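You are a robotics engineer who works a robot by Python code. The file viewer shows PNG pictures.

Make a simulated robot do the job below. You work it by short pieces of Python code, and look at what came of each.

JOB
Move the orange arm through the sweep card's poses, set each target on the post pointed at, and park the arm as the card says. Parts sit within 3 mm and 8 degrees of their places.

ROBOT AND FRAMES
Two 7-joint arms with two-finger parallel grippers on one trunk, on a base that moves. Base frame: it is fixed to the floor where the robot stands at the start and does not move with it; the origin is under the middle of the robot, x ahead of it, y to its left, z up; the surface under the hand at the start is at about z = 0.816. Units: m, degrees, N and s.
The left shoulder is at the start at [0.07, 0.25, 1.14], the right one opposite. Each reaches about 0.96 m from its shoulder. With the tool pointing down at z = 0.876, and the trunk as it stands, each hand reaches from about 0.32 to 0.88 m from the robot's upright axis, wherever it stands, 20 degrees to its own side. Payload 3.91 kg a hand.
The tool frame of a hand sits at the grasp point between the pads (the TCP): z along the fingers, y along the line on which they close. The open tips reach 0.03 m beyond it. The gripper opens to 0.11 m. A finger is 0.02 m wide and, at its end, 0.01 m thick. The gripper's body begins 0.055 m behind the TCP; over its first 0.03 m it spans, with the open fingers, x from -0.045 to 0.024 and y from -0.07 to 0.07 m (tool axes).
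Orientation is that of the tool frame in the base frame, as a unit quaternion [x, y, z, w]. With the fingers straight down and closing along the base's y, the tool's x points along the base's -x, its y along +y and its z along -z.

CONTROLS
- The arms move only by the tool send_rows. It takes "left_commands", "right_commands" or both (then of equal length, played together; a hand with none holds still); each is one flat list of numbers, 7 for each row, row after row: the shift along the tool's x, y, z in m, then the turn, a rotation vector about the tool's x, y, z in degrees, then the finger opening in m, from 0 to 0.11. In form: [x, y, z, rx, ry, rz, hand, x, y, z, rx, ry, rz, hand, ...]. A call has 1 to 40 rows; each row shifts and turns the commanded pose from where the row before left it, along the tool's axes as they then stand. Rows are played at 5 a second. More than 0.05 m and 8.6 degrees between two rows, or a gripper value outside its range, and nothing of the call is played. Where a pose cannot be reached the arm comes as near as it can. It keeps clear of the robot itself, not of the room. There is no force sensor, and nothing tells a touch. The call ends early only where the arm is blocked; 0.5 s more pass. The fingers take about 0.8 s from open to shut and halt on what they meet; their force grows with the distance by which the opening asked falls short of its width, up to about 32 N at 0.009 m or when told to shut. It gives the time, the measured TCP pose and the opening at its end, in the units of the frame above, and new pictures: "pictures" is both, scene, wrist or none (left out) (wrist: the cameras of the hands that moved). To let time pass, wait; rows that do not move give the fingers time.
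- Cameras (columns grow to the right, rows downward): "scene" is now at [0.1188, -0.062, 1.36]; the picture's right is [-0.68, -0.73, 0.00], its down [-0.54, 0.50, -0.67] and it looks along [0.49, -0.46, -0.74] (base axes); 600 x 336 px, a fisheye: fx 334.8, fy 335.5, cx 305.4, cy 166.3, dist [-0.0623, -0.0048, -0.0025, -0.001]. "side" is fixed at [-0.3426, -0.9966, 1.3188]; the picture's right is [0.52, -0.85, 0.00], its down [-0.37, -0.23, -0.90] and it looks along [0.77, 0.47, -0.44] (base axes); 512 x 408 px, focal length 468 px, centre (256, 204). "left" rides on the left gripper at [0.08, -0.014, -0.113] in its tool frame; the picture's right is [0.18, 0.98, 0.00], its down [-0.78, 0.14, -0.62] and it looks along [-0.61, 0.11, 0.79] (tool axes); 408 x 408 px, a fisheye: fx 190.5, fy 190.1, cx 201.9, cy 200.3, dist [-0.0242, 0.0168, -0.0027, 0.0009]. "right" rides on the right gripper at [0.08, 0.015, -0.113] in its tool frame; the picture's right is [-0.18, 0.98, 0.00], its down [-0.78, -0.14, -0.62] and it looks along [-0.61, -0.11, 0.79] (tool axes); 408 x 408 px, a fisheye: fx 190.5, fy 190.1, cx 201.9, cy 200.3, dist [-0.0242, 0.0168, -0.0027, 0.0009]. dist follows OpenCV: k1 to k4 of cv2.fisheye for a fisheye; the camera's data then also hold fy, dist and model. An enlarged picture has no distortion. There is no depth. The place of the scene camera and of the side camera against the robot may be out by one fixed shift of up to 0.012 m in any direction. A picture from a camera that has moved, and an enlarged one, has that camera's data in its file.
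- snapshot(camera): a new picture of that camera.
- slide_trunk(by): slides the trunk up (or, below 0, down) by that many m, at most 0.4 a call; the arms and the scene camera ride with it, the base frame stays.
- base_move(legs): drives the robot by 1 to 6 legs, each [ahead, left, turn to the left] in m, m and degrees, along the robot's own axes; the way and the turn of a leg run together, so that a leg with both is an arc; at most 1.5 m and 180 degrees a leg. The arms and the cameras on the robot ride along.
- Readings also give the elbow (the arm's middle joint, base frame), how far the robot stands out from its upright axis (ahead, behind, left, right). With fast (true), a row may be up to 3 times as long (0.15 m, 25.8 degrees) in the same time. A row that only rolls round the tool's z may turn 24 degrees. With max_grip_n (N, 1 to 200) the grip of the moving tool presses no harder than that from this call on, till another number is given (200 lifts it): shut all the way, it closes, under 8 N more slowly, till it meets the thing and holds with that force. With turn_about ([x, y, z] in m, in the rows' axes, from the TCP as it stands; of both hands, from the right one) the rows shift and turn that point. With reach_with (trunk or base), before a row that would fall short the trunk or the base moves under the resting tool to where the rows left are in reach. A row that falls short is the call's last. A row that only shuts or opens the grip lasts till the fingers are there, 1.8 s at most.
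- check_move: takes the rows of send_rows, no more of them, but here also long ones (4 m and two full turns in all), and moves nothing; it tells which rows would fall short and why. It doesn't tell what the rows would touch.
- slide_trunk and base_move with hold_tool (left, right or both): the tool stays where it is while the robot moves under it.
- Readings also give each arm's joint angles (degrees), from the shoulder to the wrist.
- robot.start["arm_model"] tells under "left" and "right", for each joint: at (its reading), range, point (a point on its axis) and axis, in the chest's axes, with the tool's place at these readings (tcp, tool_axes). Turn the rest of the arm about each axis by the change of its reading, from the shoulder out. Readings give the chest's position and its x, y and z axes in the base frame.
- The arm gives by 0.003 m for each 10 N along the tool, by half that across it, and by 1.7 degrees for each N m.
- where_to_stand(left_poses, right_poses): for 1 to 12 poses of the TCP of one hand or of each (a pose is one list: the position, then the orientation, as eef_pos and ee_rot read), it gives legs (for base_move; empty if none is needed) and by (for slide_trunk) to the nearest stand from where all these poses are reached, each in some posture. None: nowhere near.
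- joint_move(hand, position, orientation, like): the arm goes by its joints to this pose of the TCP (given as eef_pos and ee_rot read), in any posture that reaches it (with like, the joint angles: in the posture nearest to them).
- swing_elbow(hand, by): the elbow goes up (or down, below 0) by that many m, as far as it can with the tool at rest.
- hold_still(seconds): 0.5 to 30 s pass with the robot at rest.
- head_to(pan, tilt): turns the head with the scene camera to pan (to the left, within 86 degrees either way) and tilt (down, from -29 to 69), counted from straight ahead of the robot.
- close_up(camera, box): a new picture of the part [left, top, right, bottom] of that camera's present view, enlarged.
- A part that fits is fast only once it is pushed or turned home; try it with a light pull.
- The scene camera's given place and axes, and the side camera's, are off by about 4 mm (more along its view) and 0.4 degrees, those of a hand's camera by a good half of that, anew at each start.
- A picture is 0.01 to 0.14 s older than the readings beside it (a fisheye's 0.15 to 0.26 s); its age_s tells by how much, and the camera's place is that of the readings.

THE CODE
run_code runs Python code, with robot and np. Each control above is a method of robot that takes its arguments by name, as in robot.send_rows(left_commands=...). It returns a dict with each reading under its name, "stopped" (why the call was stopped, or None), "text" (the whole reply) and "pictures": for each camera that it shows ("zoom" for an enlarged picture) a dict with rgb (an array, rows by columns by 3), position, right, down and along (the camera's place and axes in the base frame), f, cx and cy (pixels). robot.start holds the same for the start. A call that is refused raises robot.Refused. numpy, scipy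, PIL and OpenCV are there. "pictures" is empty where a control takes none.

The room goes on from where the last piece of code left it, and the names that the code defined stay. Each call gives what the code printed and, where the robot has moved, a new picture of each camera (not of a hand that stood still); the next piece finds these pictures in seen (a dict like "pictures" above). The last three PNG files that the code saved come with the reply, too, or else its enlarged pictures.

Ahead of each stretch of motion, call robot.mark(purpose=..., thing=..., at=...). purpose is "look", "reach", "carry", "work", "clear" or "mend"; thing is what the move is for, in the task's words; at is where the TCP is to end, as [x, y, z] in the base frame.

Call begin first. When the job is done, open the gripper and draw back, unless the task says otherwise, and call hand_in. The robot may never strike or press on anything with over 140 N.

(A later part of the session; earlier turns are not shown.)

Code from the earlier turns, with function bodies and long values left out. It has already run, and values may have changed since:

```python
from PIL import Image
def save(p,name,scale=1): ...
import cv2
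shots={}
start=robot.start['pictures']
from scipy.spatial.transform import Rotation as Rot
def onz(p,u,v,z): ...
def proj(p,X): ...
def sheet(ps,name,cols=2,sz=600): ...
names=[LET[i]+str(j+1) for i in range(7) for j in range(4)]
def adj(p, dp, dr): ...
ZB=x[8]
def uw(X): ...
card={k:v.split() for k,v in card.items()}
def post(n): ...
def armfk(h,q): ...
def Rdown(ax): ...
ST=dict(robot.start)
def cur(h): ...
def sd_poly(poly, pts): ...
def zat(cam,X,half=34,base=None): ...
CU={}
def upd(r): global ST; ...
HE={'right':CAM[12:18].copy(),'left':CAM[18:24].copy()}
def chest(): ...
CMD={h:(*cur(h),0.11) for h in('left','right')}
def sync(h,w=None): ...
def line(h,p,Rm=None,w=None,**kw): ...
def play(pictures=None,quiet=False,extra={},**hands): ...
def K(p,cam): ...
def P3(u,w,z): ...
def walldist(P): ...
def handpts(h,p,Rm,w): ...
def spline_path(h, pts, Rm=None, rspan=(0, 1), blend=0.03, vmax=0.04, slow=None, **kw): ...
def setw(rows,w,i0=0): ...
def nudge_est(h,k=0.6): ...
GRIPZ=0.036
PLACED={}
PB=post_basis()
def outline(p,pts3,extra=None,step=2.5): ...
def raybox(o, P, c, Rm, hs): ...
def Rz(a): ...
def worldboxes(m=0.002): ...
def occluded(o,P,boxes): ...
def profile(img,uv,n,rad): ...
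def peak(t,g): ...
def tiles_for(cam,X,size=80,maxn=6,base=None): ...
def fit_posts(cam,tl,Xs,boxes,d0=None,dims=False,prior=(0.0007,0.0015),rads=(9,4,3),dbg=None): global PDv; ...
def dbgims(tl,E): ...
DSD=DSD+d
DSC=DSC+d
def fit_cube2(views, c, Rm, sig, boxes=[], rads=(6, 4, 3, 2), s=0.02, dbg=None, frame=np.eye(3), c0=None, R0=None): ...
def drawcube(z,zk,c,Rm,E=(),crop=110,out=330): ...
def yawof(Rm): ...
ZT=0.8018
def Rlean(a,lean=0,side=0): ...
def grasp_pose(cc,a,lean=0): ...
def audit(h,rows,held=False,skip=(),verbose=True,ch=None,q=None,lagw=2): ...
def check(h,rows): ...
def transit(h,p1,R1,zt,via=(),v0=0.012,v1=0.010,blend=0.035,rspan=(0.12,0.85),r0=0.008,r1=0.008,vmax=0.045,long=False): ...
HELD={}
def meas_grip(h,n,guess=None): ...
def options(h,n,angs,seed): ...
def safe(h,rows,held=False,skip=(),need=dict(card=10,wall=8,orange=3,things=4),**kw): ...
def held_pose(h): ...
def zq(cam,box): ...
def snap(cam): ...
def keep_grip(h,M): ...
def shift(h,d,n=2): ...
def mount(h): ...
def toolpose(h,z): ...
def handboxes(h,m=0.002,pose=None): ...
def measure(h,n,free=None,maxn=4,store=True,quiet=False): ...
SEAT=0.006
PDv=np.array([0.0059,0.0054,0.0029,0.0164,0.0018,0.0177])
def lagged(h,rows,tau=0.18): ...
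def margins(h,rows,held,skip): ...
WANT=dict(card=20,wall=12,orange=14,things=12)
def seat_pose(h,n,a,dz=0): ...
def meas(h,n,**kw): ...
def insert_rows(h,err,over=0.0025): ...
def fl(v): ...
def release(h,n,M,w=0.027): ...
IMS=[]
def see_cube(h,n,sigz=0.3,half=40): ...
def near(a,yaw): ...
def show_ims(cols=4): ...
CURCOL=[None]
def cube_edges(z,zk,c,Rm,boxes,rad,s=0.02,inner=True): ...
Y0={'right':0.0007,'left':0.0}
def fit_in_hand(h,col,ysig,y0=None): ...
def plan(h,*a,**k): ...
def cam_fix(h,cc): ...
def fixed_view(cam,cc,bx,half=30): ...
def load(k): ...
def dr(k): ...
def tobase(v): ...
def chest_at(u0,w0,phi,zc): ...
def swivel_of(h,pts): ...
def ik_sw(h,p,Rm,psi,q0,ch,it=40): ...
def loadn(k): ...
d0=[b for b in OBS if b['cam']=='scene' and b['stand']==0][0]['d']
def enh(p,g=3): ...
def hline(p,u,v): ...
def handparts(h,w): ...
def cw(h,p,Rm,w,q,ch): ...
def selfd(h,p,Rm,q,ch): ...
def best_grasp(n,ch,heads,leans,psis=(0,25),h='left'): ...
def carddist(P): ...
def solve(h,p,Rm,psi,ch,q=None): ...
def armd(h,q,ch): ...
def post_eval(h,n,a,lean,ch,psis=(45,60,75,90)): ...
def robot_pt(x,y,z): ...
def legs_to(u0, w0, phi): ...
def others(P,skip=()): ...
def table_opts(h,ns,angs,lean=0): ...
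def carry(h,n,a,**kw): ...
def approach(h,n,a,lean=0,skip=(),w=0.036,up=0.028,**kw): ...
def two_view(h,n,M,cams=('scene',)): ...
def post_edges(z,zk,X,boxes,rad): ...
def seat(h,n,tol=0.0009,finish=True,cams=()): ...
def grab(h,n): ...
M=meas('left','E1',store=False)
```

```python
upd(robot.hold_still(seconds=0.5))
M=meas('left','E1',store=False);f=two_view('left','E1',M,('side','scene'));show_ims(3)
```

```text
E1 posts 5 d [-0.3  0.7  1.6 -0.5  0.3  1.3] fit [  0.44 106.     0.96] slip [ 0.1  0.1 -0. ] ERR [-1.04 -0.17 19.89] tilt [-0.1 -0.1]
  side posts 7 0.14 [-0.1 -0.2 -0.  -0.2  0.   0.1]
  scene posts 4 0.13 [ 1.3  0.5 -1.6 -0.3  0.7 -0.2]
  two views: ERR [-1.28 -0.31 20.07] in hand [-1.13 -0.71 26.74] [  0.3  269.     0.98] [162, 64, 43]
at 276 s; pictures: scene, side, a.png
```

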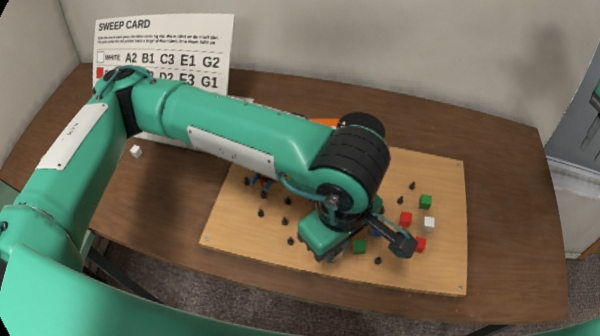

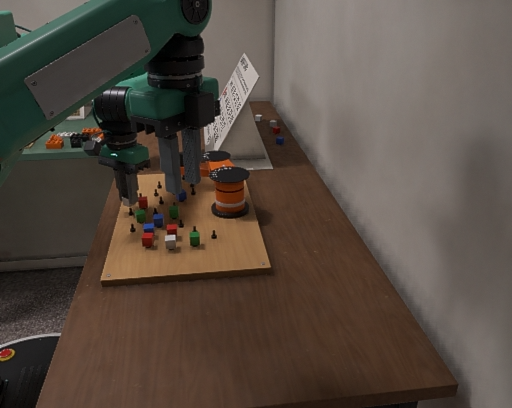

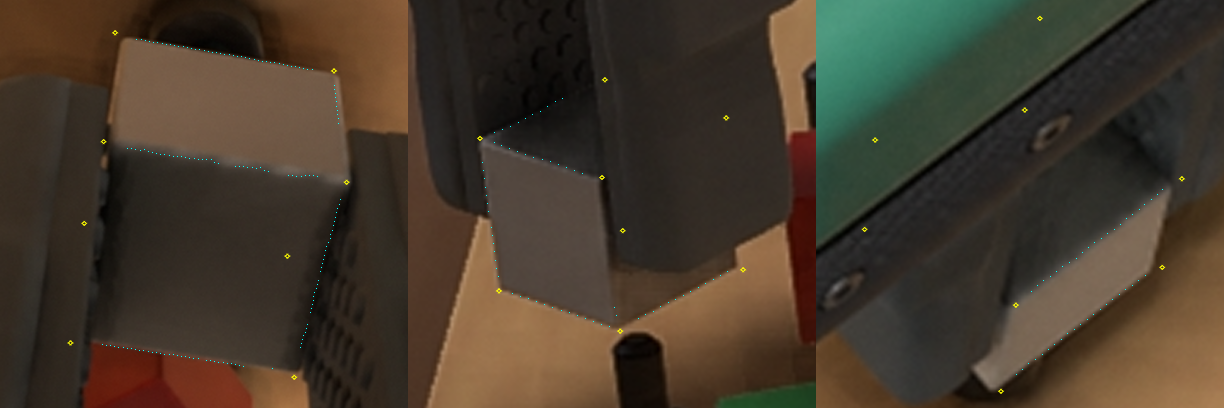

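```python
Y0['left']=-0.00035;HELD['left']['c'][1]=-0.00035
def shift(h,d,n=2,rest=0):
    p,Rm,w=CMD[h];return [(p+np.array(d)*min(1,(k+1)/max(n-1,1)),Rm,w) for k in range(n+rest)]
def carry(h,n,a,**kw):
    H=HELD[h];ph,Rh=seat_pose(h,n,a,0.0195);nudge_est(h,0.5)
    rows=plan(h,ph,Rh,True,(H['n'],n),**{**dict(v0=0.012,r0=0.004,v1=0.009,r1=0.002),**kw})
    robot.mark(purpose='carry',thing=CU[H['n']]['col']+' target to post '+n,at=fl(seat_pose(h,n,a)[0]));play(**{h:rows+[rows[-1]]*2})
def seat(h,n,tol=0.0009,finish=True,cams=()):
    assert n in card[CU[HELD[h]['n']]['col']] and n not in PLACED
    CURCOL[0]=CU[HELD[h]['n']]['col']
    for k in range(5):
        M=meas(h,n,store=False);assert M['np']>=2 and M['fit'][1]>60 and M['fit'][2]>0.8 and np.linalg.norm(M['err'][:2])<0.008,'poor measurement'
        if cams:
            keep=len(IMS);f=two_view(h,n,M,cams);del IMS[keep:];e2=f[0]-f[1][:,2]*0.01-np.r_[post(n),ZB+SEAT]
            assert np.linalg.norm(e2-M['err'])<0.002,'views disagree';M['err']=(e2+M['err'])/2
        e=np.linalg.norm(M['err'][:2]);z=M['err'][2]
        if (k>0 and e<tol and z<0.017) or e<0.0005: break
        assert k<4,'does not settle'
        dz=(0.0145-z if k==0 else max(min(0.0140-z,0),-0.001)) if z>0.0128 else 0.0015
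        play(**{h:shift(h,np.r_[-M['err'][:2]*(1 if k==0 else 0.85),dz],2,2)},quiet=True)
    IMS.append(M['im']);er=M['err']*[0.6,0.6,1];p,Rm,w=CMD[h];p1=p-np.r_[er[:2],0]
    zs=([er[2]-0.0155] if er[2]>0.017 else [])+[max(er[2]-0.012,0.001),er[2]-0.009,er[2]-0.0055,er[2]-0.0015,er[2]+0.0025,er[2]+0.0025,er[2]+0.0025]
    play(**{h:[(p1-[0,0,zz],Rm,w) for zz in zs]},quiet=True)
    M=meas(h,n,store=False);IMS.append(M['im'])
    if M['err'][2]>0.0018 or np.linalg.norm(M['err'][:2])>0.0017 or M['fit'][1]<60: raise RuntimeError('not seated')
    if finish: release(h,n,M)
    return M
def approach(h,n,a,lean=0,skip=(),w=0.036,up=0.028,**kw):
    c=CU[n];a=near(a,c['yaw']);pg,Rg=grasp_pose(c['p'],a,lean);c.update(a=a,lean=lean)
    rows=plan(h,pg+[0,0,up],Rg,False,(n,)+tuple(skip),w=w,**{**dict(v0=0.012,r0=0.012,v1=0.014,r1=0),**kw})
    robot.mark(purpose='reach',thing=c['col']+' target',at=fl(pg));play(**{h:rows+[rows[-1]]})
seat('left','E1')
approach('left','w1',206,lean=4,skip=('E1',));grab('left','w1')
shots['leg']=snap('left')
carry('left','C3',150);seat('left','C3');show_ims()
```

```text
E1 posts 5 d [-0.4  0.7  1.6 -0.5  0.4  1.3] fit [  0.47 100.     0.87] slip [ 0.1 -0.1  0. ] ERR [-1.09  0.16 19.95] tilt [-0.1 -0.1]
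  E1 posts 5 d [-0.6  0.5 -0.2 -0.3  0.8 -0.3] fit [  0.49 139.     0.92] slip [ 0.1 -0.2  0.1] ERR [-0.07 -0.54 14.57] tilt [ 0.  -0.2]
  E1 posts 4 d [-0.6 -0.4 -0.4 -0.3  0.7  0.3] fit [  0.45 142.     0.9 ] slip [ 0.1 -0.1  0.1] ERR [0.32 0.12 0.13] tilt [-0. -0.]
plan zt 0.925 18 rows {'card': 28, 'wall': 306, 'orange': 20, 'things': 11}
left 19 rows; t 283.9 pos [ 0.7763 -0.0652  0.8688] err mm [-0.7 -0.3  2.9] rot err [ 0.07 -0.22 -0.17] w 0.0359 q [  76.   73.  -85.  106. -101.   84.  -74.]
  w1 seen d mm [-0.8 -0.1 -0.2] yaw 28.1 was 26.2 [  0.21 112.     1.  ]
left 6 rows; t 286.1 pos [ 0.7755 -0.066   0.8381] err mm [-0.7 -1.   0.4] rot err [ 0.43 -0.03 -0.16] w 0.0192 q [  73.   72.  -86.  104. -102.   81.  -73.]
  in hand mm [-2.53 -0.31 26.71] [  0.16 129.     0.96]
plan zt 0.95 18 rows {'card': 24, 'wall': 307, 'orange': 18, 'things': 19}
left 20 rows; t 291.1 pos [ 0.3903 -0.2815  0.8794] err mm [ 1.7 -0.  -0.4] rot err [-0.08  0.23  0.18] w 0.0192 q [  78.   24.  -90.  123. -105.   94.  -66.]
  C3 posts 8 d [ 0.6  0.3  0.  -0.1  0.2  0.7] fit [  0.45 117.     0.93] slip [ 0.1 -0.1  0.1] ERR [ 1.25 -0.61 19.45] tilt [ 0.3 -0.1]
  C3 posts 8 d [ 0.5 -0.   0.2 -0.   1.5  2.8] fit [  0.46 116.     0.94] slip [ 0.1 -0.1  0.1] ERR [-0.81 -0.27 14.75] tilt [ 0.3 -0.1]
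  C3 posts 8 d [ 0.7  0.  -0.4  0.5  1.   2.1] fit [  0.54 130.     0.92] slip [ 0.2 -0.1  0.1] ERR [-0.26  0.44 -0.15] tilt [0.  0.1]
at 294 s; pictures: scene, left, side, a.png
```

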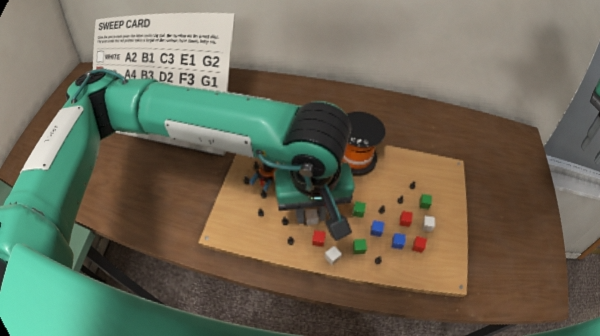

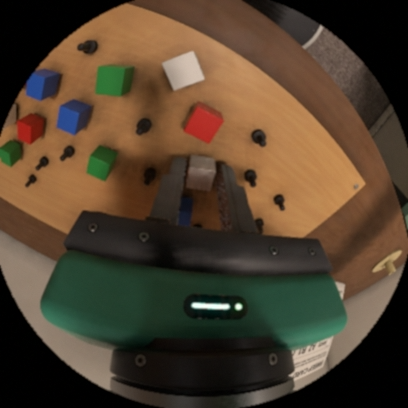

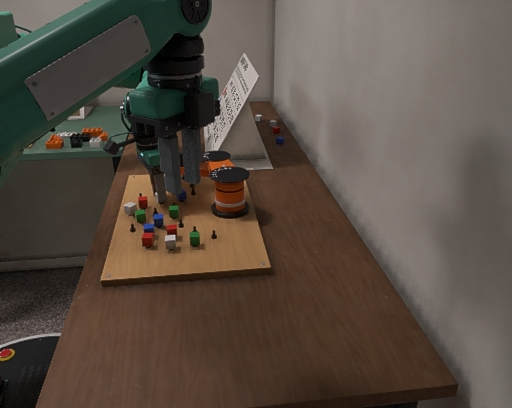

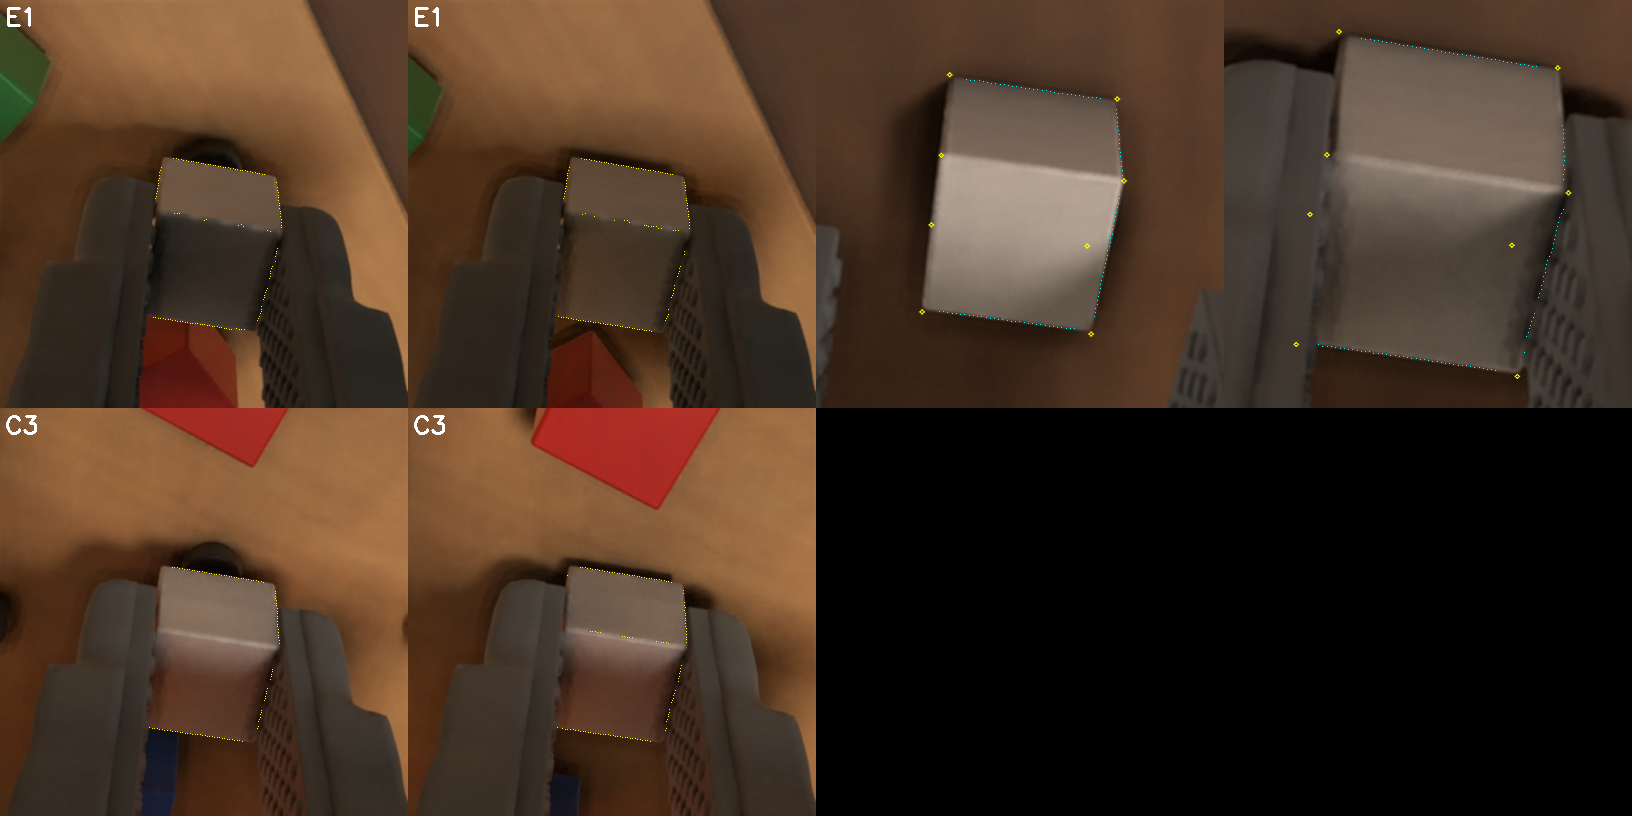

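```python
p0=CMD['left'][0];pl=robot_pt(0.50,0.27,1.0)
rows=spline_path('left',[p0+[0,0,0.105],pl],Rdown(150),rspan=(0.2,0.9),blend=0.035,vmax=0.045,slow=[(p0,0.012,0.012)],ramp=1.5);rows=setw(rows,0.036,6)
print(uw(pl),margins('left',rows,False,('C3',)));safe('left',rows,False,('C3',));assert check('left',rows).startswith('every')
robot.mark(purpose='clear',thing='white target on post C3',at=fl(pl));play(left=rows)
def enhance(p,s=2,g=0.55): return (255*(cv2.resize(p['rgb'],None,fx=s,fy=s,interpolation=cv2.INTER_CUBIC)/255.)**g).astype(np.uint8)
def grid(p,im,s,z,col,us=(0.3,0.4,0.5,0.6,0.7),ws=(0.2,0.3,0.4,0.5,0.6)):
    for u in us: cv2.polylines(im,[(proj(p,np.array([P3(u,w,z) for w in np.linspace(ws[0],ws[-1],9)]))*s).astype(np.int32)],False,col,1,cv2.LINE_AA)
    for w in ws: cv2.polylines(im,[(proj(p,np.array([P3(u,w,z) for u in np.linspace(us[0],us[-1],9)]))*s).astype(np.int32)],False,col,1,cv2.LINE_AA)
    return im
p=snap('scene');Image.fromarray(enhance(p,2)).save('a.png');shots['sc1b']=p
p=snap('left');Image.fromarray(enhance(p,3)).save('b.png');shots['l1b']=p
```

```text
[0.3731 0.5311] ({'card': 110, 'wall': 328, 'orange': 41, 'things': 21}, np.float64(0.00018498638562267883))
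audit 12 rows; min mm (row): {'card': (110, 11), 'wall': (328, 11), 'orange': (44, 7), 'things': (21, 0)} ik 0.0002 q end [  86.   57.  -76.  117.  -87.  100. -104.]
every row is in reach
left 12 rows; t 297.4 pos [ 0.6261 -0.1715  0.9989] err mm [ 0.6  1.6 -1.1] rot err [-0.31 -0.27  0.09] w 0.0358 q [  84.   58.  -75.  118.  -89.  100. -104.]
at 297 s; pictures: scene, left, side, a.png, b.png
```

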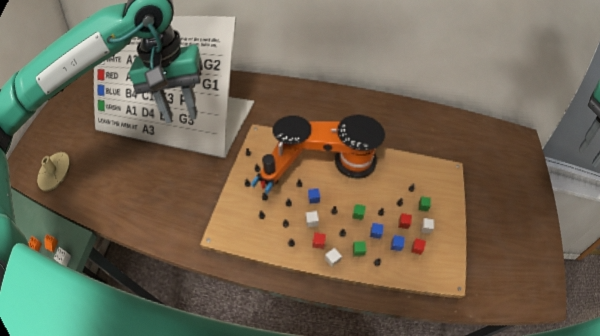

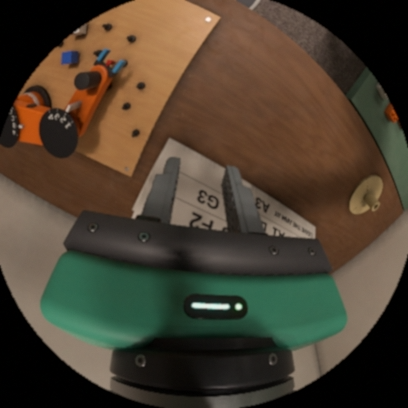

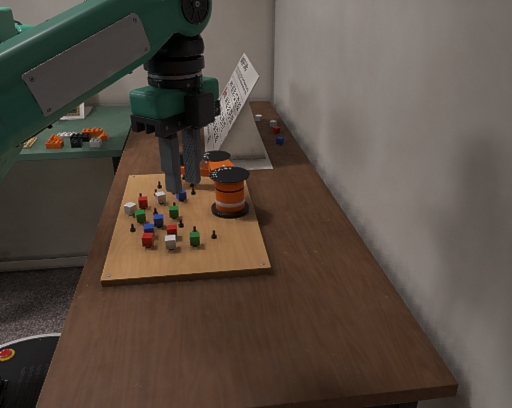

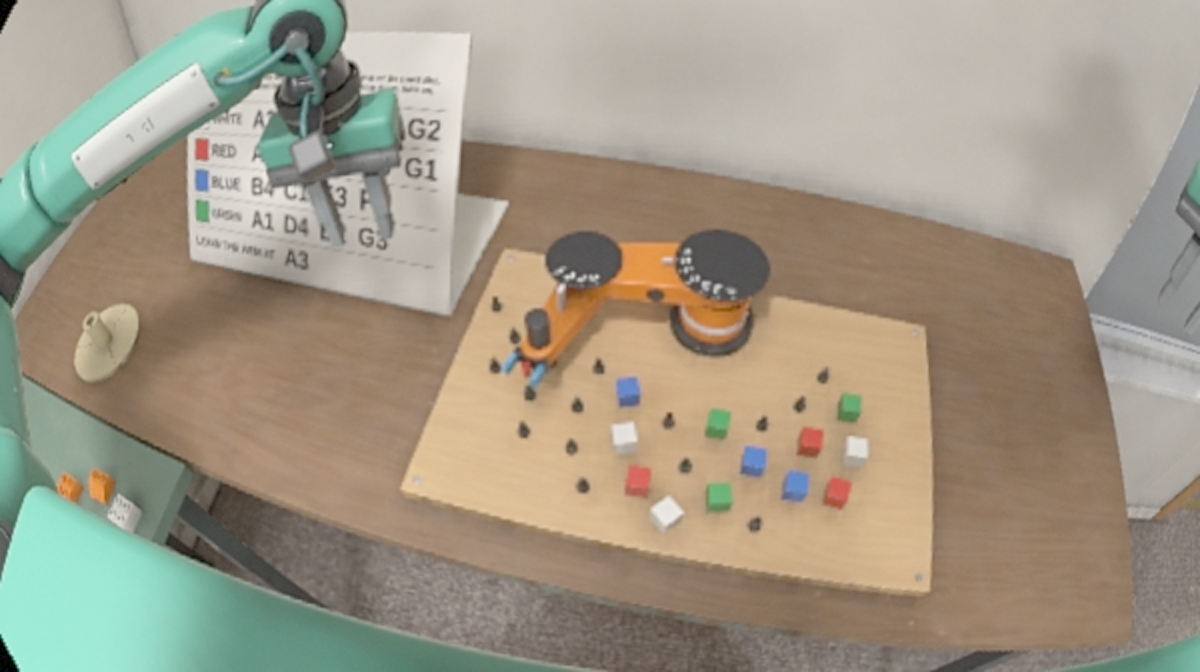

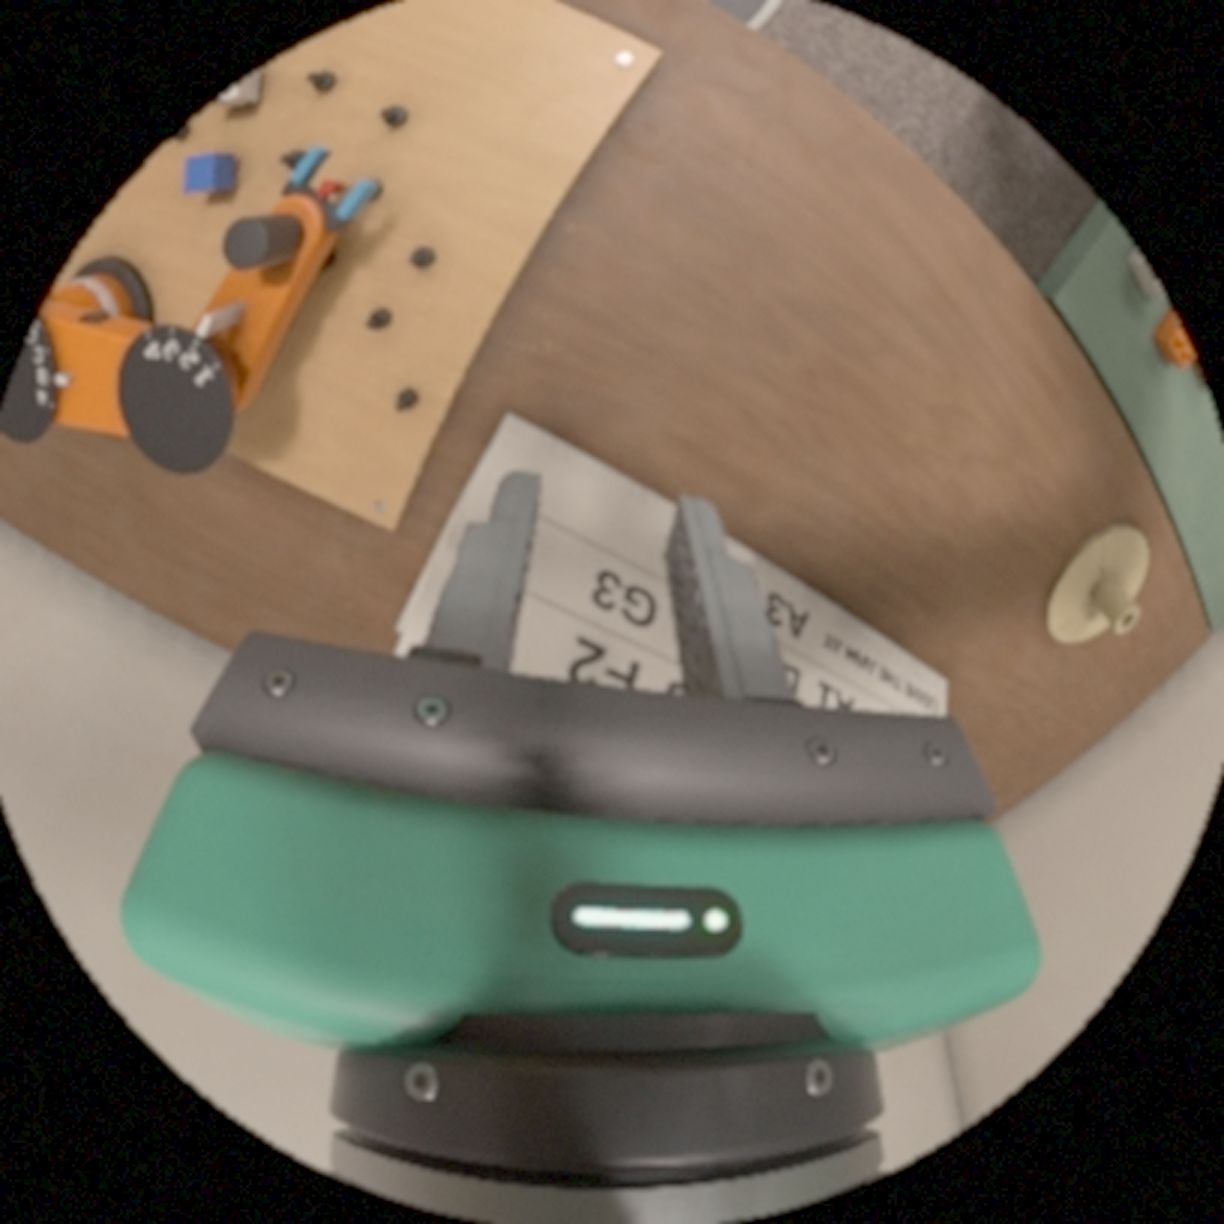

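```python
pk=K(shots['sc1b'],'scene');LF=K(start['left'],'left');SC0=adj(start['scene'],d0[:3],d0[3:])
for a in((195,500),(181,515),(322,601)):
    o1,d1=hline(pk,a[0]/2,a[1]/2)
    for b in((745,425),(735,440)):
        o2,d2=hline(LF,b[0]/3,b[1]/3);t=np.linalg.solve(np.c_[d1,-d2],o2-o1);print(a,b,o1+t[0]*d1)
print('foot',uw(onz(LF,678/3,327/3,0)))
for st in [(0.27,0.19,92,1.36),(0.27,0.22,97,1.40),(0.28,0.25,100,1.42)]:
    ch=chest_at(*st);print(st)
    for n,a,l in(('bB',185.2,8),('rB',149.1,0),('wB2',179.1,7),('wB1',188,0),('gB',219,0),('gB',140,0)):
        p,Rm=grasp_pose(CU[n]['p'],a,l);o=[];q=None;ql=None
        for psi in(90,75,60,50,42,35):
            qq=solve('left',p,Rm,psi,ch,q)
            if qq is None: continue
            q=qq;o.append((psi,armd('left',q,ch)[0],int(q[1])));ql=q
        P=handpts('left',p,Rm,0.034);print('  ',n,a,'hand',round(carddist(P).min()*1e3),round(walldist(P).min()*1e3),o,ql.round(0) if o else None)
    for n,a in(('C1',125),('B3',195),('A4',192)): print('  ',n,post_eval('left',n,a,0,ch))
```

```text
(195, 500) (745, 425) [0.5617 0.2979]
(195, 500) (735, 440) [0.6125 0.3095]
(181, 515) (745, 425) [0.6499 0.288 ]
(181, 515) (735, 440) [0.7403 0.3039]
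(322, 601) (745, 425) [0.5578 0.2983]
(322, 601) (735, 440) [0.6071 0.3097]
foot [0.6299 0.2966]
(0.27, 0.19, 92, 1.36)
   bB 185.2 hand 17 18 [(90, -3, 37), (75, -3, 36), (60, -3, 33), (50, -2, 29), (42, 0, 26)] [  85.   26. -143.   71.  -84.   39.  -75.]
   rB 149.1 hand 18 19 [(90, -3, 43), (75, -2, 43), (60, -1, 41), (50, 1, 38), (42, 5, 35)] [  82.   36. -139.   59.  -62.   42. -145.]
   wB2 179.1 hand 38 9 [(90, -3, 47), (75, -1, 47), (60, 3, 46), (50, 2, 43), (42, 1, 41)] [  80.   41. -137.   57.  -70.   39. -115.]
   wB1 188 hand 54 43 [(90, 30, 51), (75, 32, 53), (60, 32, 52), (50, 31, 50), (42, 29, 48), (35, 28, 46)] [  79.   46. -142.   50.  -49.   43. -131.]
   gB 219 hand -3 185 [(90, 16, 64), (75, 17, 70), (60, 18, 70), (50, 18, 67), (42, 18, 64)] [  86.   64. -143.   83.  -82.   34.  -74.]
   gB 140 hand -3 200 [(90, 16, 64), (75, 17, 70), (60, 18, 70), (50, 18, 67), (42, 18, 64)] [  86.   64. -143.   83.  -82.   34. -153.]
   C1 [(45, None), (60, 162, 95, -11, -140, -47), (75, 129, 94, -3, -131, -54), (90, 97, 94, 3, -122, -62)]
   B3 [(45, None), (60, 154, 126, -13, -137, 12), (75, 132, 126, -5, -128, 6), (90, 97, 126, 0, -118, 0)]
   A4 [(45, 160, 170, -19, -144, 1), (60, 135, 170, -11, -135, 0), (75, 115, 170, -4, -125, -5), (90, 97, 171, 1, -115, -10)]
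(0.27, 0.22, 97, 1.4)
   bB 185.2 hand 17 18 [(90, -3, 44), (75, -2, 44), (60, 1, 41), (50, 6, 37), (42, 11, 33)] [  81.   34. -143.   77.  -95.   36.  -64.]
   rB 149.1 hand 18 19 [(90, -2, 50), (75, -1, 51), (60, 3, 49), (50, 9, 47), (42, 17, 44)] [  77.   45. -137.   65.  -70.   36. -139.]
   wB2 179.1 hand 38 9 [(90, -2, 53), (75, 1, 55), (60, 1, 54), (50, 0, 52), (42, 0, 50), (35, 4, 47)] [  78.   48. -143.   63.  -72.   31. -111.]
   wB1 188 hand 54 43 [(90, 32, 56), (75, 34, 59), (60, 35, 60), (50, 34, 59), (42, 34, 57), (35, 34, 55)] [  73.   55. -137.   56.  -54.   37. -128.]
   gB 219 hand -3 185 [(90, 16, 61), (75, 17, 69), (60, 18, 75), (50, 19, 75), (42, 19, 73), (35, 19, 70)] [  79.   70. -143.   84.  -85.   27.  -71.]
   gB 140 hand -3 200 [(90, 16, 61), (75, 17, 69), (60, 18, 75), (50, 19, 75), (42, 20, 73), (35, 20, 70)] [  79.   70. -143.   84.  -85.   27. -150.]
   C1 [(45, None), (60, None), (75, 127, 107, -4, -137, -44), (90, 86, 106, 3, -127, -54)]
   B3 [(45, None), (60, 150, 132, -13, -142, 23), (75, 121, 131, -5, -133, 16), (90, 87, 131, 1, -123, 8)]
   A4 [(45, None), (60, 130, 169, -10, -139, 9), (75, 106, 168, -2, -130, 3), (90, 87, 168, 3, -119, -2)]
(0.28, 0.25, 100, 1.42)
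   bB 185.2 hand 17 18 [(90, -2, 48), (75, -3, 48), (60, 6, 45), (50, 13, 41), (42, 17, 37)] [  79.   38. -142.   82. -105.   35.  -54.]
   rB 149.1 hand 18 19 [(90, -2, 54), (75, -3, 56), (60, 8, 55), (50, 18, 53), (42, 24, 50), (35, 27, 47)] [  79.   47. -144.   72.  -72.   29. -132.]
   wB2 179.1 hand 38 9 [(90, -1, 56), (75, 1, 60), (60, 0, 60), (50, 0, 58), (42, 6, 56), (35, 11, 53)] [  76.   53. -141.   69.  -83.   27. -100.]
   wB1 188 hand 54 43 [(90, 36, 58), (75, 38, 63), (60, 40, 66), (50, 39, 65), (42, 40, 63), (35, 39, 61)] [  69.   62. -133.   62.  -61.   32. -123.]
   gB 219 hand -3 185 [(90, 16, 56), (75, 17, 66), (60, 20, 75), (50, 22, 78), (42, 23, 78), (35, 24, 76)] [  66.   76. -131.   87.  -96.   25.  -64.]
   gB 140 hand -3 200 [(90, 16, 56), (75, 17, 66), (60, 20, 75), (50, 22, 78), (42, 23, 78), (35, 25, 76)] [  66.   76. -131.   87.  -96.   25. -143.]
   C1 [(45, None), (60, None), (75, 119, 111, -7, -140, -36), (90, 81, 114, 0, -131, -46)]
   B3 [(45, None), (60, 149, 133, -16, -145, 31), (75, 115, 133, -7, -136, 23), (90, 83, 131, 0, -126, 15)]
   A4 [(45, None), (60, 128, 162, -12, -142, 17), (75, 99, 161, -4, -132, 10), (90, 79, 161, 2, -122, 3)]
at 297 s; pictures: none, as the robot has not moved
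```

```python
robot.mark(purpose='reach',thing='white target behind the card',at=fl(CU['wB1']['p']+[0,0,0.026]))
r=upd(robot.slide_trunk(by=0.28));print(r['chest position'],r['left_eef_pos'],r['right_eef_pos'],r['stopped'])
lg=legs_to(0.265,0.255,100);print(lg)
r=upd(robot.base_move(legs=[lg]));print(r['text']);sync('left');sync('right');print(uw(np.array(ST['robot x, y, heading'][:2])),uw(cur('left')[0]))
```

```text
[0.0835, -0.0061, 1.4259] [0.6269, -0.1727, 1.2782] [0.0785, -0.6306, 1.3702] None
[0.1904637723458044, 0.21258806852125406, -14.849999999999996]
time_s: 303.8
left_eef_pos: [0.8511, -0.3316, 1.2801]
left_ee_rot: [0.381, 0.925, 0.001, -0.001]
left_width: 0.0358
left_joint angles: [83.5, 57.9, -74.9, 118.0, -88.6, 99.9, -104.3]
left_elbow: [1.0171, -0.003, 1.4067]
right_eef_pos: [0.2028, -0.6322, 1.371]
right_ee_rot: [0.797, 0.604, -0.001, 0.002]
right_width: 0.0267
right_joint angles: [92.5, 79.8, -70.6, 116.6, -79.7, 109.0, -96.6]
right_elbow: [-0.1147, -0.4803, 1.4351]
trunk travel left (down, up): [-0.861, 0.079]
robot x, y, heading: [0.3689, -0.0265, -60.9]
stands out: [0.556, 0.29, 0.655, 0.716]
chest position: [0.3682, -0.0319, 1.4258]
chest axes: [[0.4884, -0.8726, -0.0033], [0.8726, 0.4884, 0.0002], [0.0014, -0.003, 1.0]]
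head pan, tilt: [8.0, 51.9]
[0.268  0.2549] [0.4465 0.7968]
at 304 s; pictures: scene, right, left, side
```

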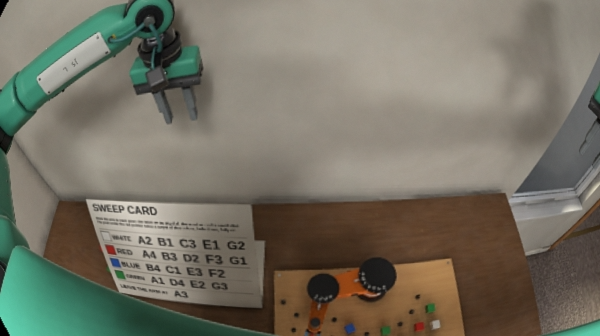

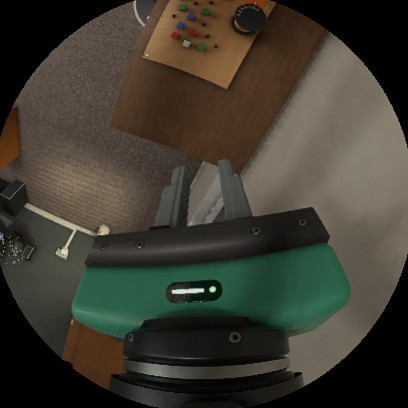

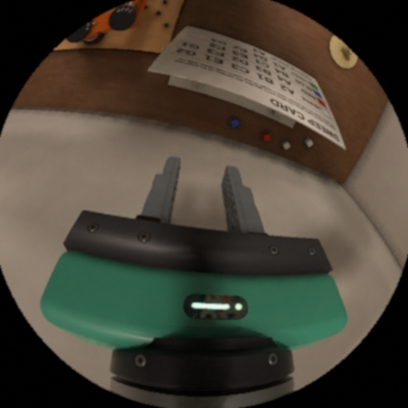

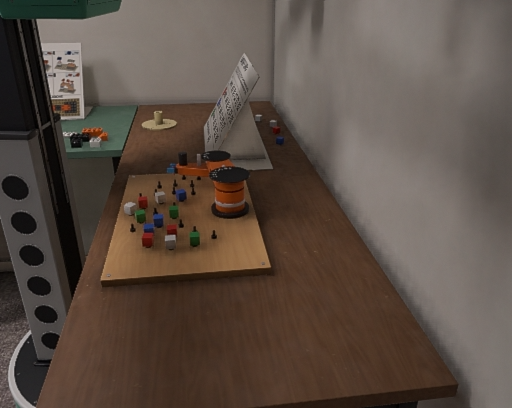

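```python
pl_=snap('left');ps_=snap('side');o=[]
for n in['bB','rB','wB2','wB1']:
    c=CU[n];CURCOL[0]=c['col'];v=[]
    for cam,b in(('left',pl_),('side',ps_)): z=zat(cam,c['p'],base=b,half=34);v.append((z,K(z,cam)))
    E=[];f=fit_cube2(v,c['p'],Rz(c['yaw']),[5,5,1.5,.02,.02,15],rads=(7,4,3,2),dbg=E)
    print(n,uw(f[0]),f[0][2].round(4),round(yawof(f[1]),1),np.round(f[2:],2),'was',uw(c['p']),round(c['yaw'],1));c['p']=np.r_[f[0][:2],ZT+0.01];c['yaw']=yawof(f[1])
    o+=[drawcube(*k,f[0],f[1],E,crop=80,out=240) for k in v]
sheet(o,'a.png',4)
def check_placed(cams=('side',),ns=None):
    V={}
    for cam in cams:
        vs=[n for n in names if n not in PLACED and n not in('B2','A3')];Xs=np.array([np.r_[post(k),ZB] for k in vs]);pic=snap(cam)
        tl=tiles_for(cam,Xs+[0,0,0.008],size=80 if cam!='scene' else 100,base=pic);bx=worldboxes()+(handboxes(cam,0.003) if cam in HE else [])
        d,n_,e_=fit_posts(cam,tl,Xs,bx,rads=(9,5,3,2),prior=(0.003,0.003));b=(HE[cam] if cam in HE else DSC if cam=='scene' else DSD)+d;V[cam]=(pic,b);print(cam,'posts',n_,round(e_,2),(d*1e3).round(1))
    o=[]
    for n in ns or list(PLACED):
        X=np.r_[post(n),ZB+0.016];CURCOL[0]=PLACED[n]['col'];v=[]
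        for cam,(pic,b) in V.items():
            uv=proj(K(pic,cam),X)[0];H,Wd=pic['rgb'].shape[:2]
            if 8<uv[0]<Wd-8 and 8<uv[1]<H-8: z=zat(cam,X,base=pic,half=34 if cam!='scene' else 45);v.append((z,adj(z,b[:3],b[3:])))
        bx=[b for b in worldboxes(0.001) if np.linalg.norm(b[0][:2]-X[:2])>0.005];E=[]
        f=fit_cube2(v,X,Rz(PLACED[n]['yaw']),[2,2,3,3,3,6] if len(v)>1 else [0.4,0.4,3,3,3,6],boxes=bx,rads=(6,4,2),dbg=E)
        print(n,PLACED[n]['col'],'off mm',((f[0]-X)*1e3).round(1),'tilt',np.degrees(f[1][:2,2]).round(1),np.round(f[2:],2))
        for k in v: im=drawcube(*k,f[0],f[1],E,crop=100,out=200);cv2.putText(im,n,(3,18),0,0.6,(255,255,255),2);o.append(im)
    return o
sheet(check_placed(),'b.png',6)
```

```text
bB [0.5632 0.8379] 0.8118 3.3 [  0.17 109.     0.98] was [0.5665 0.8387] 5.2
rB [0.6806 0.8475] 0.8113 70.0 [  0.29 100.     0.94] was [0.6802 0.8471] 59.1
wB2 [0.7593 0.8489] 0.8118 0.8 [ 0.15 88.    1.  ] was [0.7653 0.8498] 89.1
wB1 [0.8401 0.8058] 0.8123 8.9 [ 0.17 86.    1.  ] was [0.8459 0.8066] 7.9
side posts 13 0.12 [ 0.   0.  -0.  -0.   0.   0.2]
B4 blue off mm [ 0.2 -0.3 -0.4] tilt [-0.2  0.3] [  0.1 115.    1. ]
D4 green off mm [ 0.2 -0.2 -0.1] tilt [ 0. -1.] [ 0.3  86.    0.99]
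F3 red off mm [ 0.2 -0.2 -0.4] tilt [-0.  -0.8] [ 0.21 68.    0.97]
G3 green off mm [ 0.2 -0.3 -0.1] tilt [-0.4 -0.4] [  0.27 114.     1.  ]
E3 blue off mm [ 0.1 -0.1 -0.5] tilt [ 0.1 -1.5] [ 0.19 83.    1.  ]
F2 blue off mm [-0.3  0.2 -0.4] tilt [-0.7 -0.5] [ 0.18 64.    0.97]
D2 red off mm [-0.1  0.1 -0.4] tilt [-0.3 -0.8] [ 0.19 76.    1.  ]
G1 red off mm [ 0.4 -0.4 -0.1] tilt [-0.9 -0.9] [ 0.23 97.    1.  ]
E2 green off mm [-0.2  0.1 -0.5] tilt [-0.4  0. ] [ 0.2  99.    0.99]
G2 white off mm [ 0.1 -0.1 -0.4] tilt [-1.  -0.3] [  0.2 113.    1. ]
E1 white off mm [ 0.2 -0.1 -0.1] tilt [-1.2 -0.3] [  0.19 111.     1.  ]
C3 white off mm [-0.3  0.3 -0.1] tilt [-0.5 -0.2] [  0.12 108.     1.  ]
at 304 s; pictures: a.png, b.png
```

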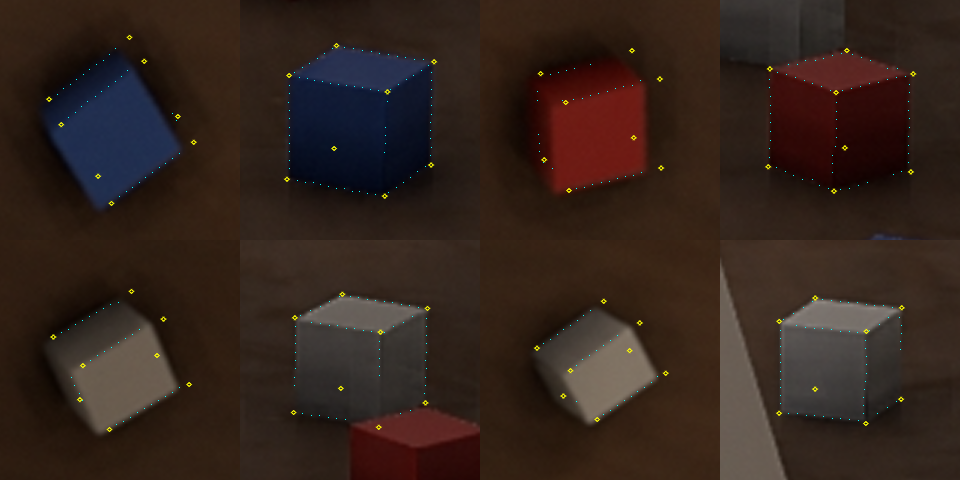

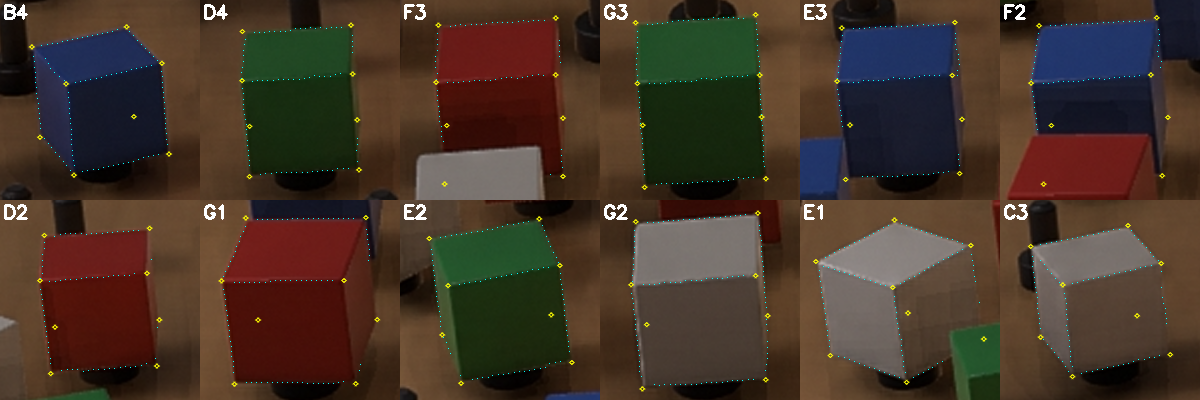

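```python
def sw(h,q=None): return round(swivel_of(h,armfk(h,ST[h+'_joint angles'] if q is None else q)[2]),1)
print(sw('left'));p,Rm=cur('left');q=np.array(ST['left_joint angles'])
for psi in(75,60,50,45):
    q,e=ik_sw('left',p,Rm,psi,q,chest());print(psi,q.round(0),round(e,4),(chest()[1]@armfk('left',q)[2][3]+chest()[0])[2].round(3),armd('left',q,chest()))
r=upd(robot.swing_elbow(hand='left',by=0.20));print(r['text']);print(sw('left'))
```

```text
98.4
75 [ 118.   55. -118.  118.  -78.   80. -107.] 0.0 1.533 (361, 65)
60 [ 134.   48. -139.  118.  -69.   67. -111.] 0.0 1.609 (361, 64)
50 [ 141.   41. -145.  118.  -63.   59. -115.] 0.039 1.656 (380, 69)
45 [ 144.   37. -145.  118.  -59.   55. -117.] 0.0848 1.68 (402, 81)
time_s: 305.8
left_eef_pos: [0.8495, -0.332, 1.2791]
left_ee_rot: [0.381, 0.925, 0.0, 0.0]
left_width: 0.0358
left_joint angles: [131.7, 49.6, -135.5, 118.0, -71.5, 68.9, -109.7]
left_elbow: [0.978, -0.0023, 1.5984]
right_eef_pos: [0.2006, -0.6323, 1.3706]
right_ee_rot: [0.797, 0.604, -0.001, 0.002]
right_width: 0.0267
right_joint angles: [91.7, 79.9, -70.0, 116.6, -79.9, 108.9, -96.6]
right_elbow: [-0.1147, -0.4803, 1.4351]
trunk travel left (down, up): [-0.861, 0.079]
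robot x, y, heading: [0.3688, -0.0264, -60.9]
stands out: [0.558, 0.29, 0.629, 0.717]
chest position: [0.3664, -0.0314, 1.4278]
chest axes: [[0.4884, -0.8726, -0.0028], [0.8726, 0.4884, 0.0012], [0.0004, -0.003, 1.0]]
head pan, tilt: [8.0, 51.9]
62.8
at 306 s; pictures: scene, side
```

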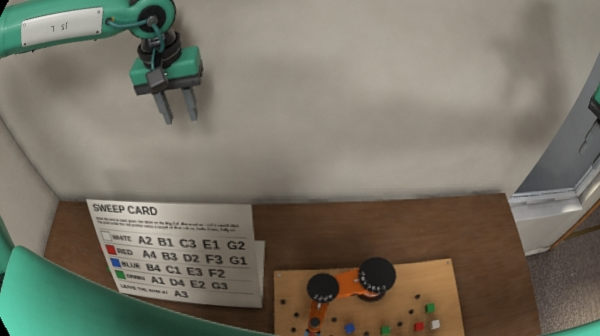

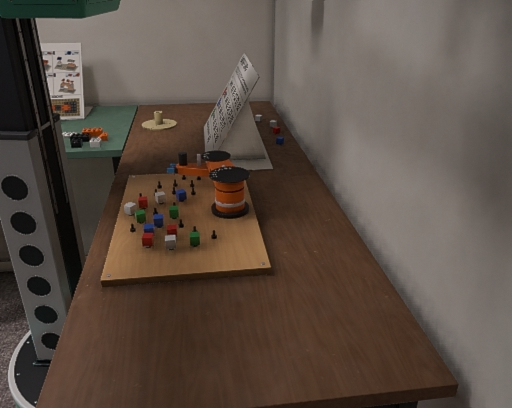

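```python
import inspect,types
names=[n for n,v in globals().items() if isinstance(v,types.FunctionType)]
print(names)
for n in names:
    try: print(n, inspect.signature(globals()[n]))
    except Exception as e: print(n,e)
print({k:(v['col'],np.round(uw(v['p']),4),v['yaw']) for k,v in CU.items()})
print(PLACED)
print(ST.keys())
```

```text
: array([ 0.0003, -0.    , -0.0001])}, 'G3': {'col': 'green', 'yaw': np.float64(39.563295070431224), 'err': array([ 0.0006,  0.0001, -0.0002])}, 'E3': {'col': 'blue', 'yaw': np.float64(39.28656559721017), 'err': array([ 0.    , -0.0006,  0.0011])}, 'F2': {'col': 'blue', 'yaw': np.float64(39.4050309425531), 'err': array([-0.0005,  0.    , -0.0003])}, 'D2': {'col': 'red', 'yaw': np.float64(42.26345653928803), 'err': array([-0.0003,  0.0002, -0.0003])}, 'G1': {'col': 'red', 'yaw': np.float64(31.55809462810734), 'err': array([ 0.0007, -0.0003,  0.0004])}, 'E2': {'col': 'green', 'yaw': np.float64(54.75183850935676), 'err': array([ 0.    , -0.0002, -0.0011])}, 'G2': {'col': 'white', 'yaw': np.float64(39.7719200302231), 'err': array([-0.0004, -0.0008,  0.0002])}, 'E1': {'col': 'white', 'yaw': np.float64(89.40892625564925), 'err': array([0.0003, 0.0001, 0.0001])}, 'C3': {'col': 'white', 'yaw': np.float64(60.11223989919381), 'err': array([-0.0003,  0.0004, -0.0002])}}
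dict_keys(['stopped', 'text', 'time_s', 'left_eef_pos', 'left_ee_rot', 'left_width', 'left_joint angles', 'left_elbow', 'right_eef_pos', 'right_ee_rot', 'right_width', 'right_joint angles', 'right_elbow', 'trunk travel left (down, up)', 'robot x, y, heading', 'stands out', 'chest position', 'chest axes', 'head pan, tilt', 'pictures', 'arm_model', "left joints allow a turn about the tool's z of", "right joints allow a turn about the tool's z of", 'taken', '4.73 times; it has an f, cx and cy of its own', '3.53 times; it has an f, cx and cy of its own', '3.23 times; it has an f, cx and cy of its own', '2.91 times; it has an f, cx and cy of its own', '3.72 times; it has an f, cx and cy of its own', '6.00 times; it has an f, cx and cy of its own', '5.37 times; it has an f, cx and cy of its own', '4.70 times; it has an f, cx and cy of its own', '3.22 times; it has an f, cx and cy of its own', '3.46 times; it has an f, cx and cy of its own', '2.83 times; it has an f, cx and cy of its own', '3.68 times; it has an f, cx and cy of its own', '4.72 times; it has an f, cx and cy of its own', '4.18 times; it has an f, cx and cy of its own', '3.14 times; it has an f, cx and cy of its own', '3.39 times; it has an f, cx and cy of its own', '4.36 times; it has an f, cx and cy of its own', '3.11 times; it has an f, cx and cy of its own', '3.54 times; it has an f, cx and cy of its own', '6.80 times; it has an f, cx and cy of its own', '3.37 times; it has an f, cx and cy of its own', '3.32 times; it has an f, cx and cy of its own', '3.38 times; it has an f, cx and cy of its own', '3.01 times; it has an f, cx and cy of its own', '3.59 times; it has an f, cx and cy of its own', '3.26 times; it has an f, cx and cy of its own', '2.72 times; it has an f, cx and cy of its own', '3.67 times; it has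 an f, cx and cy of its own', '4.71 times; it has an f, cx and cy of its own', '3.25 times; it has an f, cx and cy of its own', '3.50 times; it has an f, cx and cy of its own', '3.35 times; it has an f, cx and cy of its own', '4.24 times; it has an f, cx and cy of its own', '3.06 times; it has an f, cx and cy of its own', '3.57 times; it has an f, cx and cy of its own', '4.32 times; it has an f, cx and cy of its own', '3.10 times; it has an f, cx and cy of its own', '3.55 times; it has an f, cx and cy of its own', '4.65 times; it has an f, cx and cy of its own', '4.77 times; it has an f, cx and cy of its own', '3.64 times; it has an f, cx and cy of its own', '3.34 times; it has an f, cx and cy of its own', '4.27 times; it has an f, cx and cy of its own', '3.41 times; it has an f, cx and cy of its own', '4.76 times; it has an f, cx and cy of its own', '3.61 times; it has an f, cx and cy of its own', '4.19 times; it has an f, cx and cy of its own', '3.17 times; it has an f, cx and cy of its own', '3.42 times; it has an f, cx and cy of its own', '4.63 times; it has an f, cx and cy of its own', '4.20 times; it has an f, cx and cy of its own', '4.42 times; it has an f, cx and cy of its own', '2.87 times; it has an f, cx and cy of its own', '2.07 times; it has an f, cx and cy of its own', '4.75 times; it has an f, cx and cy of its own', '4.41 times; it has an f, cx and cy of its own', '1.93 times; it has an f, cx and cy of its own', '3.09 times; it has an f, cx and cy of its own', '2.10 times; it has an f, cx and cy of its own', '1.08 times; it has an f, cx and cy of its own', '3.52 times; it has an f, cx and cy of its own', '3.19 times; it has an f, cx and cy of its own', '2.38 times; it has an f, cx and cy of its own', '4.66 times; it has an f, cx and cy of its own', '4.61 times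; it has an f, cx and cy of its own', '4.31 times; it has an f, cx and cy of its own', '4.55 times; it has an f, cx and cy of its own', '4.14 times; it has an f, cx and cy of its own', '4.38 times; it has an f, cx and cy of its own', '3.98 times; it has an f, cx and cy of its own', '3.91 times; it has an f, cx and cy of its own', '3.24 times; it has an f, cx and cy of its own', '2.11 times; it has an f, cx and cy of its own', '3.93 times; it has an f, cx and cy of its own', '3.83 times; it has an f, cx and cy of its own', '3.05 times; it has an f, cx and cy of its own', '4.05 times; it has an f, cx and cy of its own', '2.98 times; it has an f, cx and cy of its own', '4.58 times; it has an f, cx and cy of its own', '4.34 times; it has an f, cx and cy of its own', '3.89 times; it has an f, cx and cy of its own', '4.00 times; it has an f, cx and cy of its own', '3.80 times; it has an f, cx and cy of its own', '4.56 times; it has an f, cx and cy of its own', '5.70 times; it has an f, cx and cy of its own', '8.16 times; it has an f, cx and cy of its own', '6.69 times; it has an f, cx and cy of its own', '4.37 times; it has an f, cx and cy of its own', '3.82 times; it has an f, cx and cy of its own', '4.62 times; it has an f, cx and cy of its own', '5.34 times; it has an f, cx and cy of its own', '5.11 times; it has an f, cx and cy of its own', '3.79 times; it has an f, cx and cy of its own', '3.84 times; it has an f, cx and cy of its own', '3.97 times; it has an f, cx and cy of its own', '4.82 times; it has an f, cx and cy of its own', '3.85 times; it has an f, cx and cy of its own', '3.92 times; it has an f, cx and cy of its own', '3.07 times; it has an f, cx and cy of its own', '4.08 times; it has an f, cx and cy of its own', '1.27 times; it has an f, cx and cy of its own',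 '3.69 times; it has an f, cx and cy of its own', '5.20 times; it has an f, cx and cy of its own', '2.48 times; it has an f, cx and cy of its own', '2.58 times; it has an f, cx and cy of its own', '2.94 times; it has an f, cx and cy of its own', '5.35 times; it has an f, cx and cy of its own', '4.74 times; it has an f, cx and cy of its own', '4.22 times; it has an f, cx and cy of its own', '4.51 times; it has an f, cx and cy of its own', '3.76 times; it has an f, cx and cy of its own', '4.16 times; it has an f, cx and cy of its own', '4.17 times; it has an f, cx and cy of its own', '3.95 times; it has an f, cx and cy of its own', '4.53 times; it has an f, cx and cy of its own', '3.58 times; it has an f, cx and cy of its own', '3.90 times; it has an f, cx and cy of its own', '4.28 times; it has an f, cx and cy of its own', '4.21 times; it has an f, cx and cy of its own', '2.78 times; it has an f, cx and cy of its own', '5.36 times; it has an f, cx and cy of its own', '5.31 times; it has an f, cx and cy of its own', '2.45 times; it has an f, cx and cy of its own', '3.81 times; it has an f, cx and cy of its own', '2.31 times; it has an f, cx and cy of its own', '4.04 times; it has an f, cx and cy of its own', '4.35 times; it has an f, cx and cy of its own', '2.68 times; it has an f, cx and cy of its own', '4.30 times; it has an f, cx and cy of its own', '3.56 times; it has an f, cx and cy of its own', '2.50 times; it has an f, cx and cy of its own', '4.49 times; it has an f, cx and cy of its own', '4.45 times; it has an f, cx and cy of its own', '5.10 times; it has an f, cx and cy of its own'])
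at 306 s; pictures: none, as the robot has not moved
```

```python
names=[n for n,v in globals().items() if isinstance(v,types.FunctionType)]
sync('left')
print(CMD['left'][0],sw('left'),ST['left_joint angles'])
pl=snap('left');ps_=snap('scene');pd_=snap('side')
save(pl,'a.png',2);save(ps_,'b.png',2);save(pd_,'c.png',2)
for k,v in CU.items():
    if 'done' not in v: print(k,v['col'],np.round(uw(v['p']),4),round(v['yaw'],1))
print(WANT,GRIPZ)
```

```text
[ 0.8495 -0.332   1.2791] 62.8 [131.7, 49.6, -135.5, 118.0, -71.5, 68.9, -109.7]
bB blue [0.5632 0.8379] 3.3
rB red [0.6806 0.8475] 70.0
wB2 white [0.7593 0.8489] 0.8
wB1 white [0.8401 0.8058] 8.9
gB green [0.826 0.668] 39.0
{'card': 20, 'wall': 12, 'orange': 14, 'things': 12} 0.036
at 306 s; pictures: a.png, b.png, c.png
```

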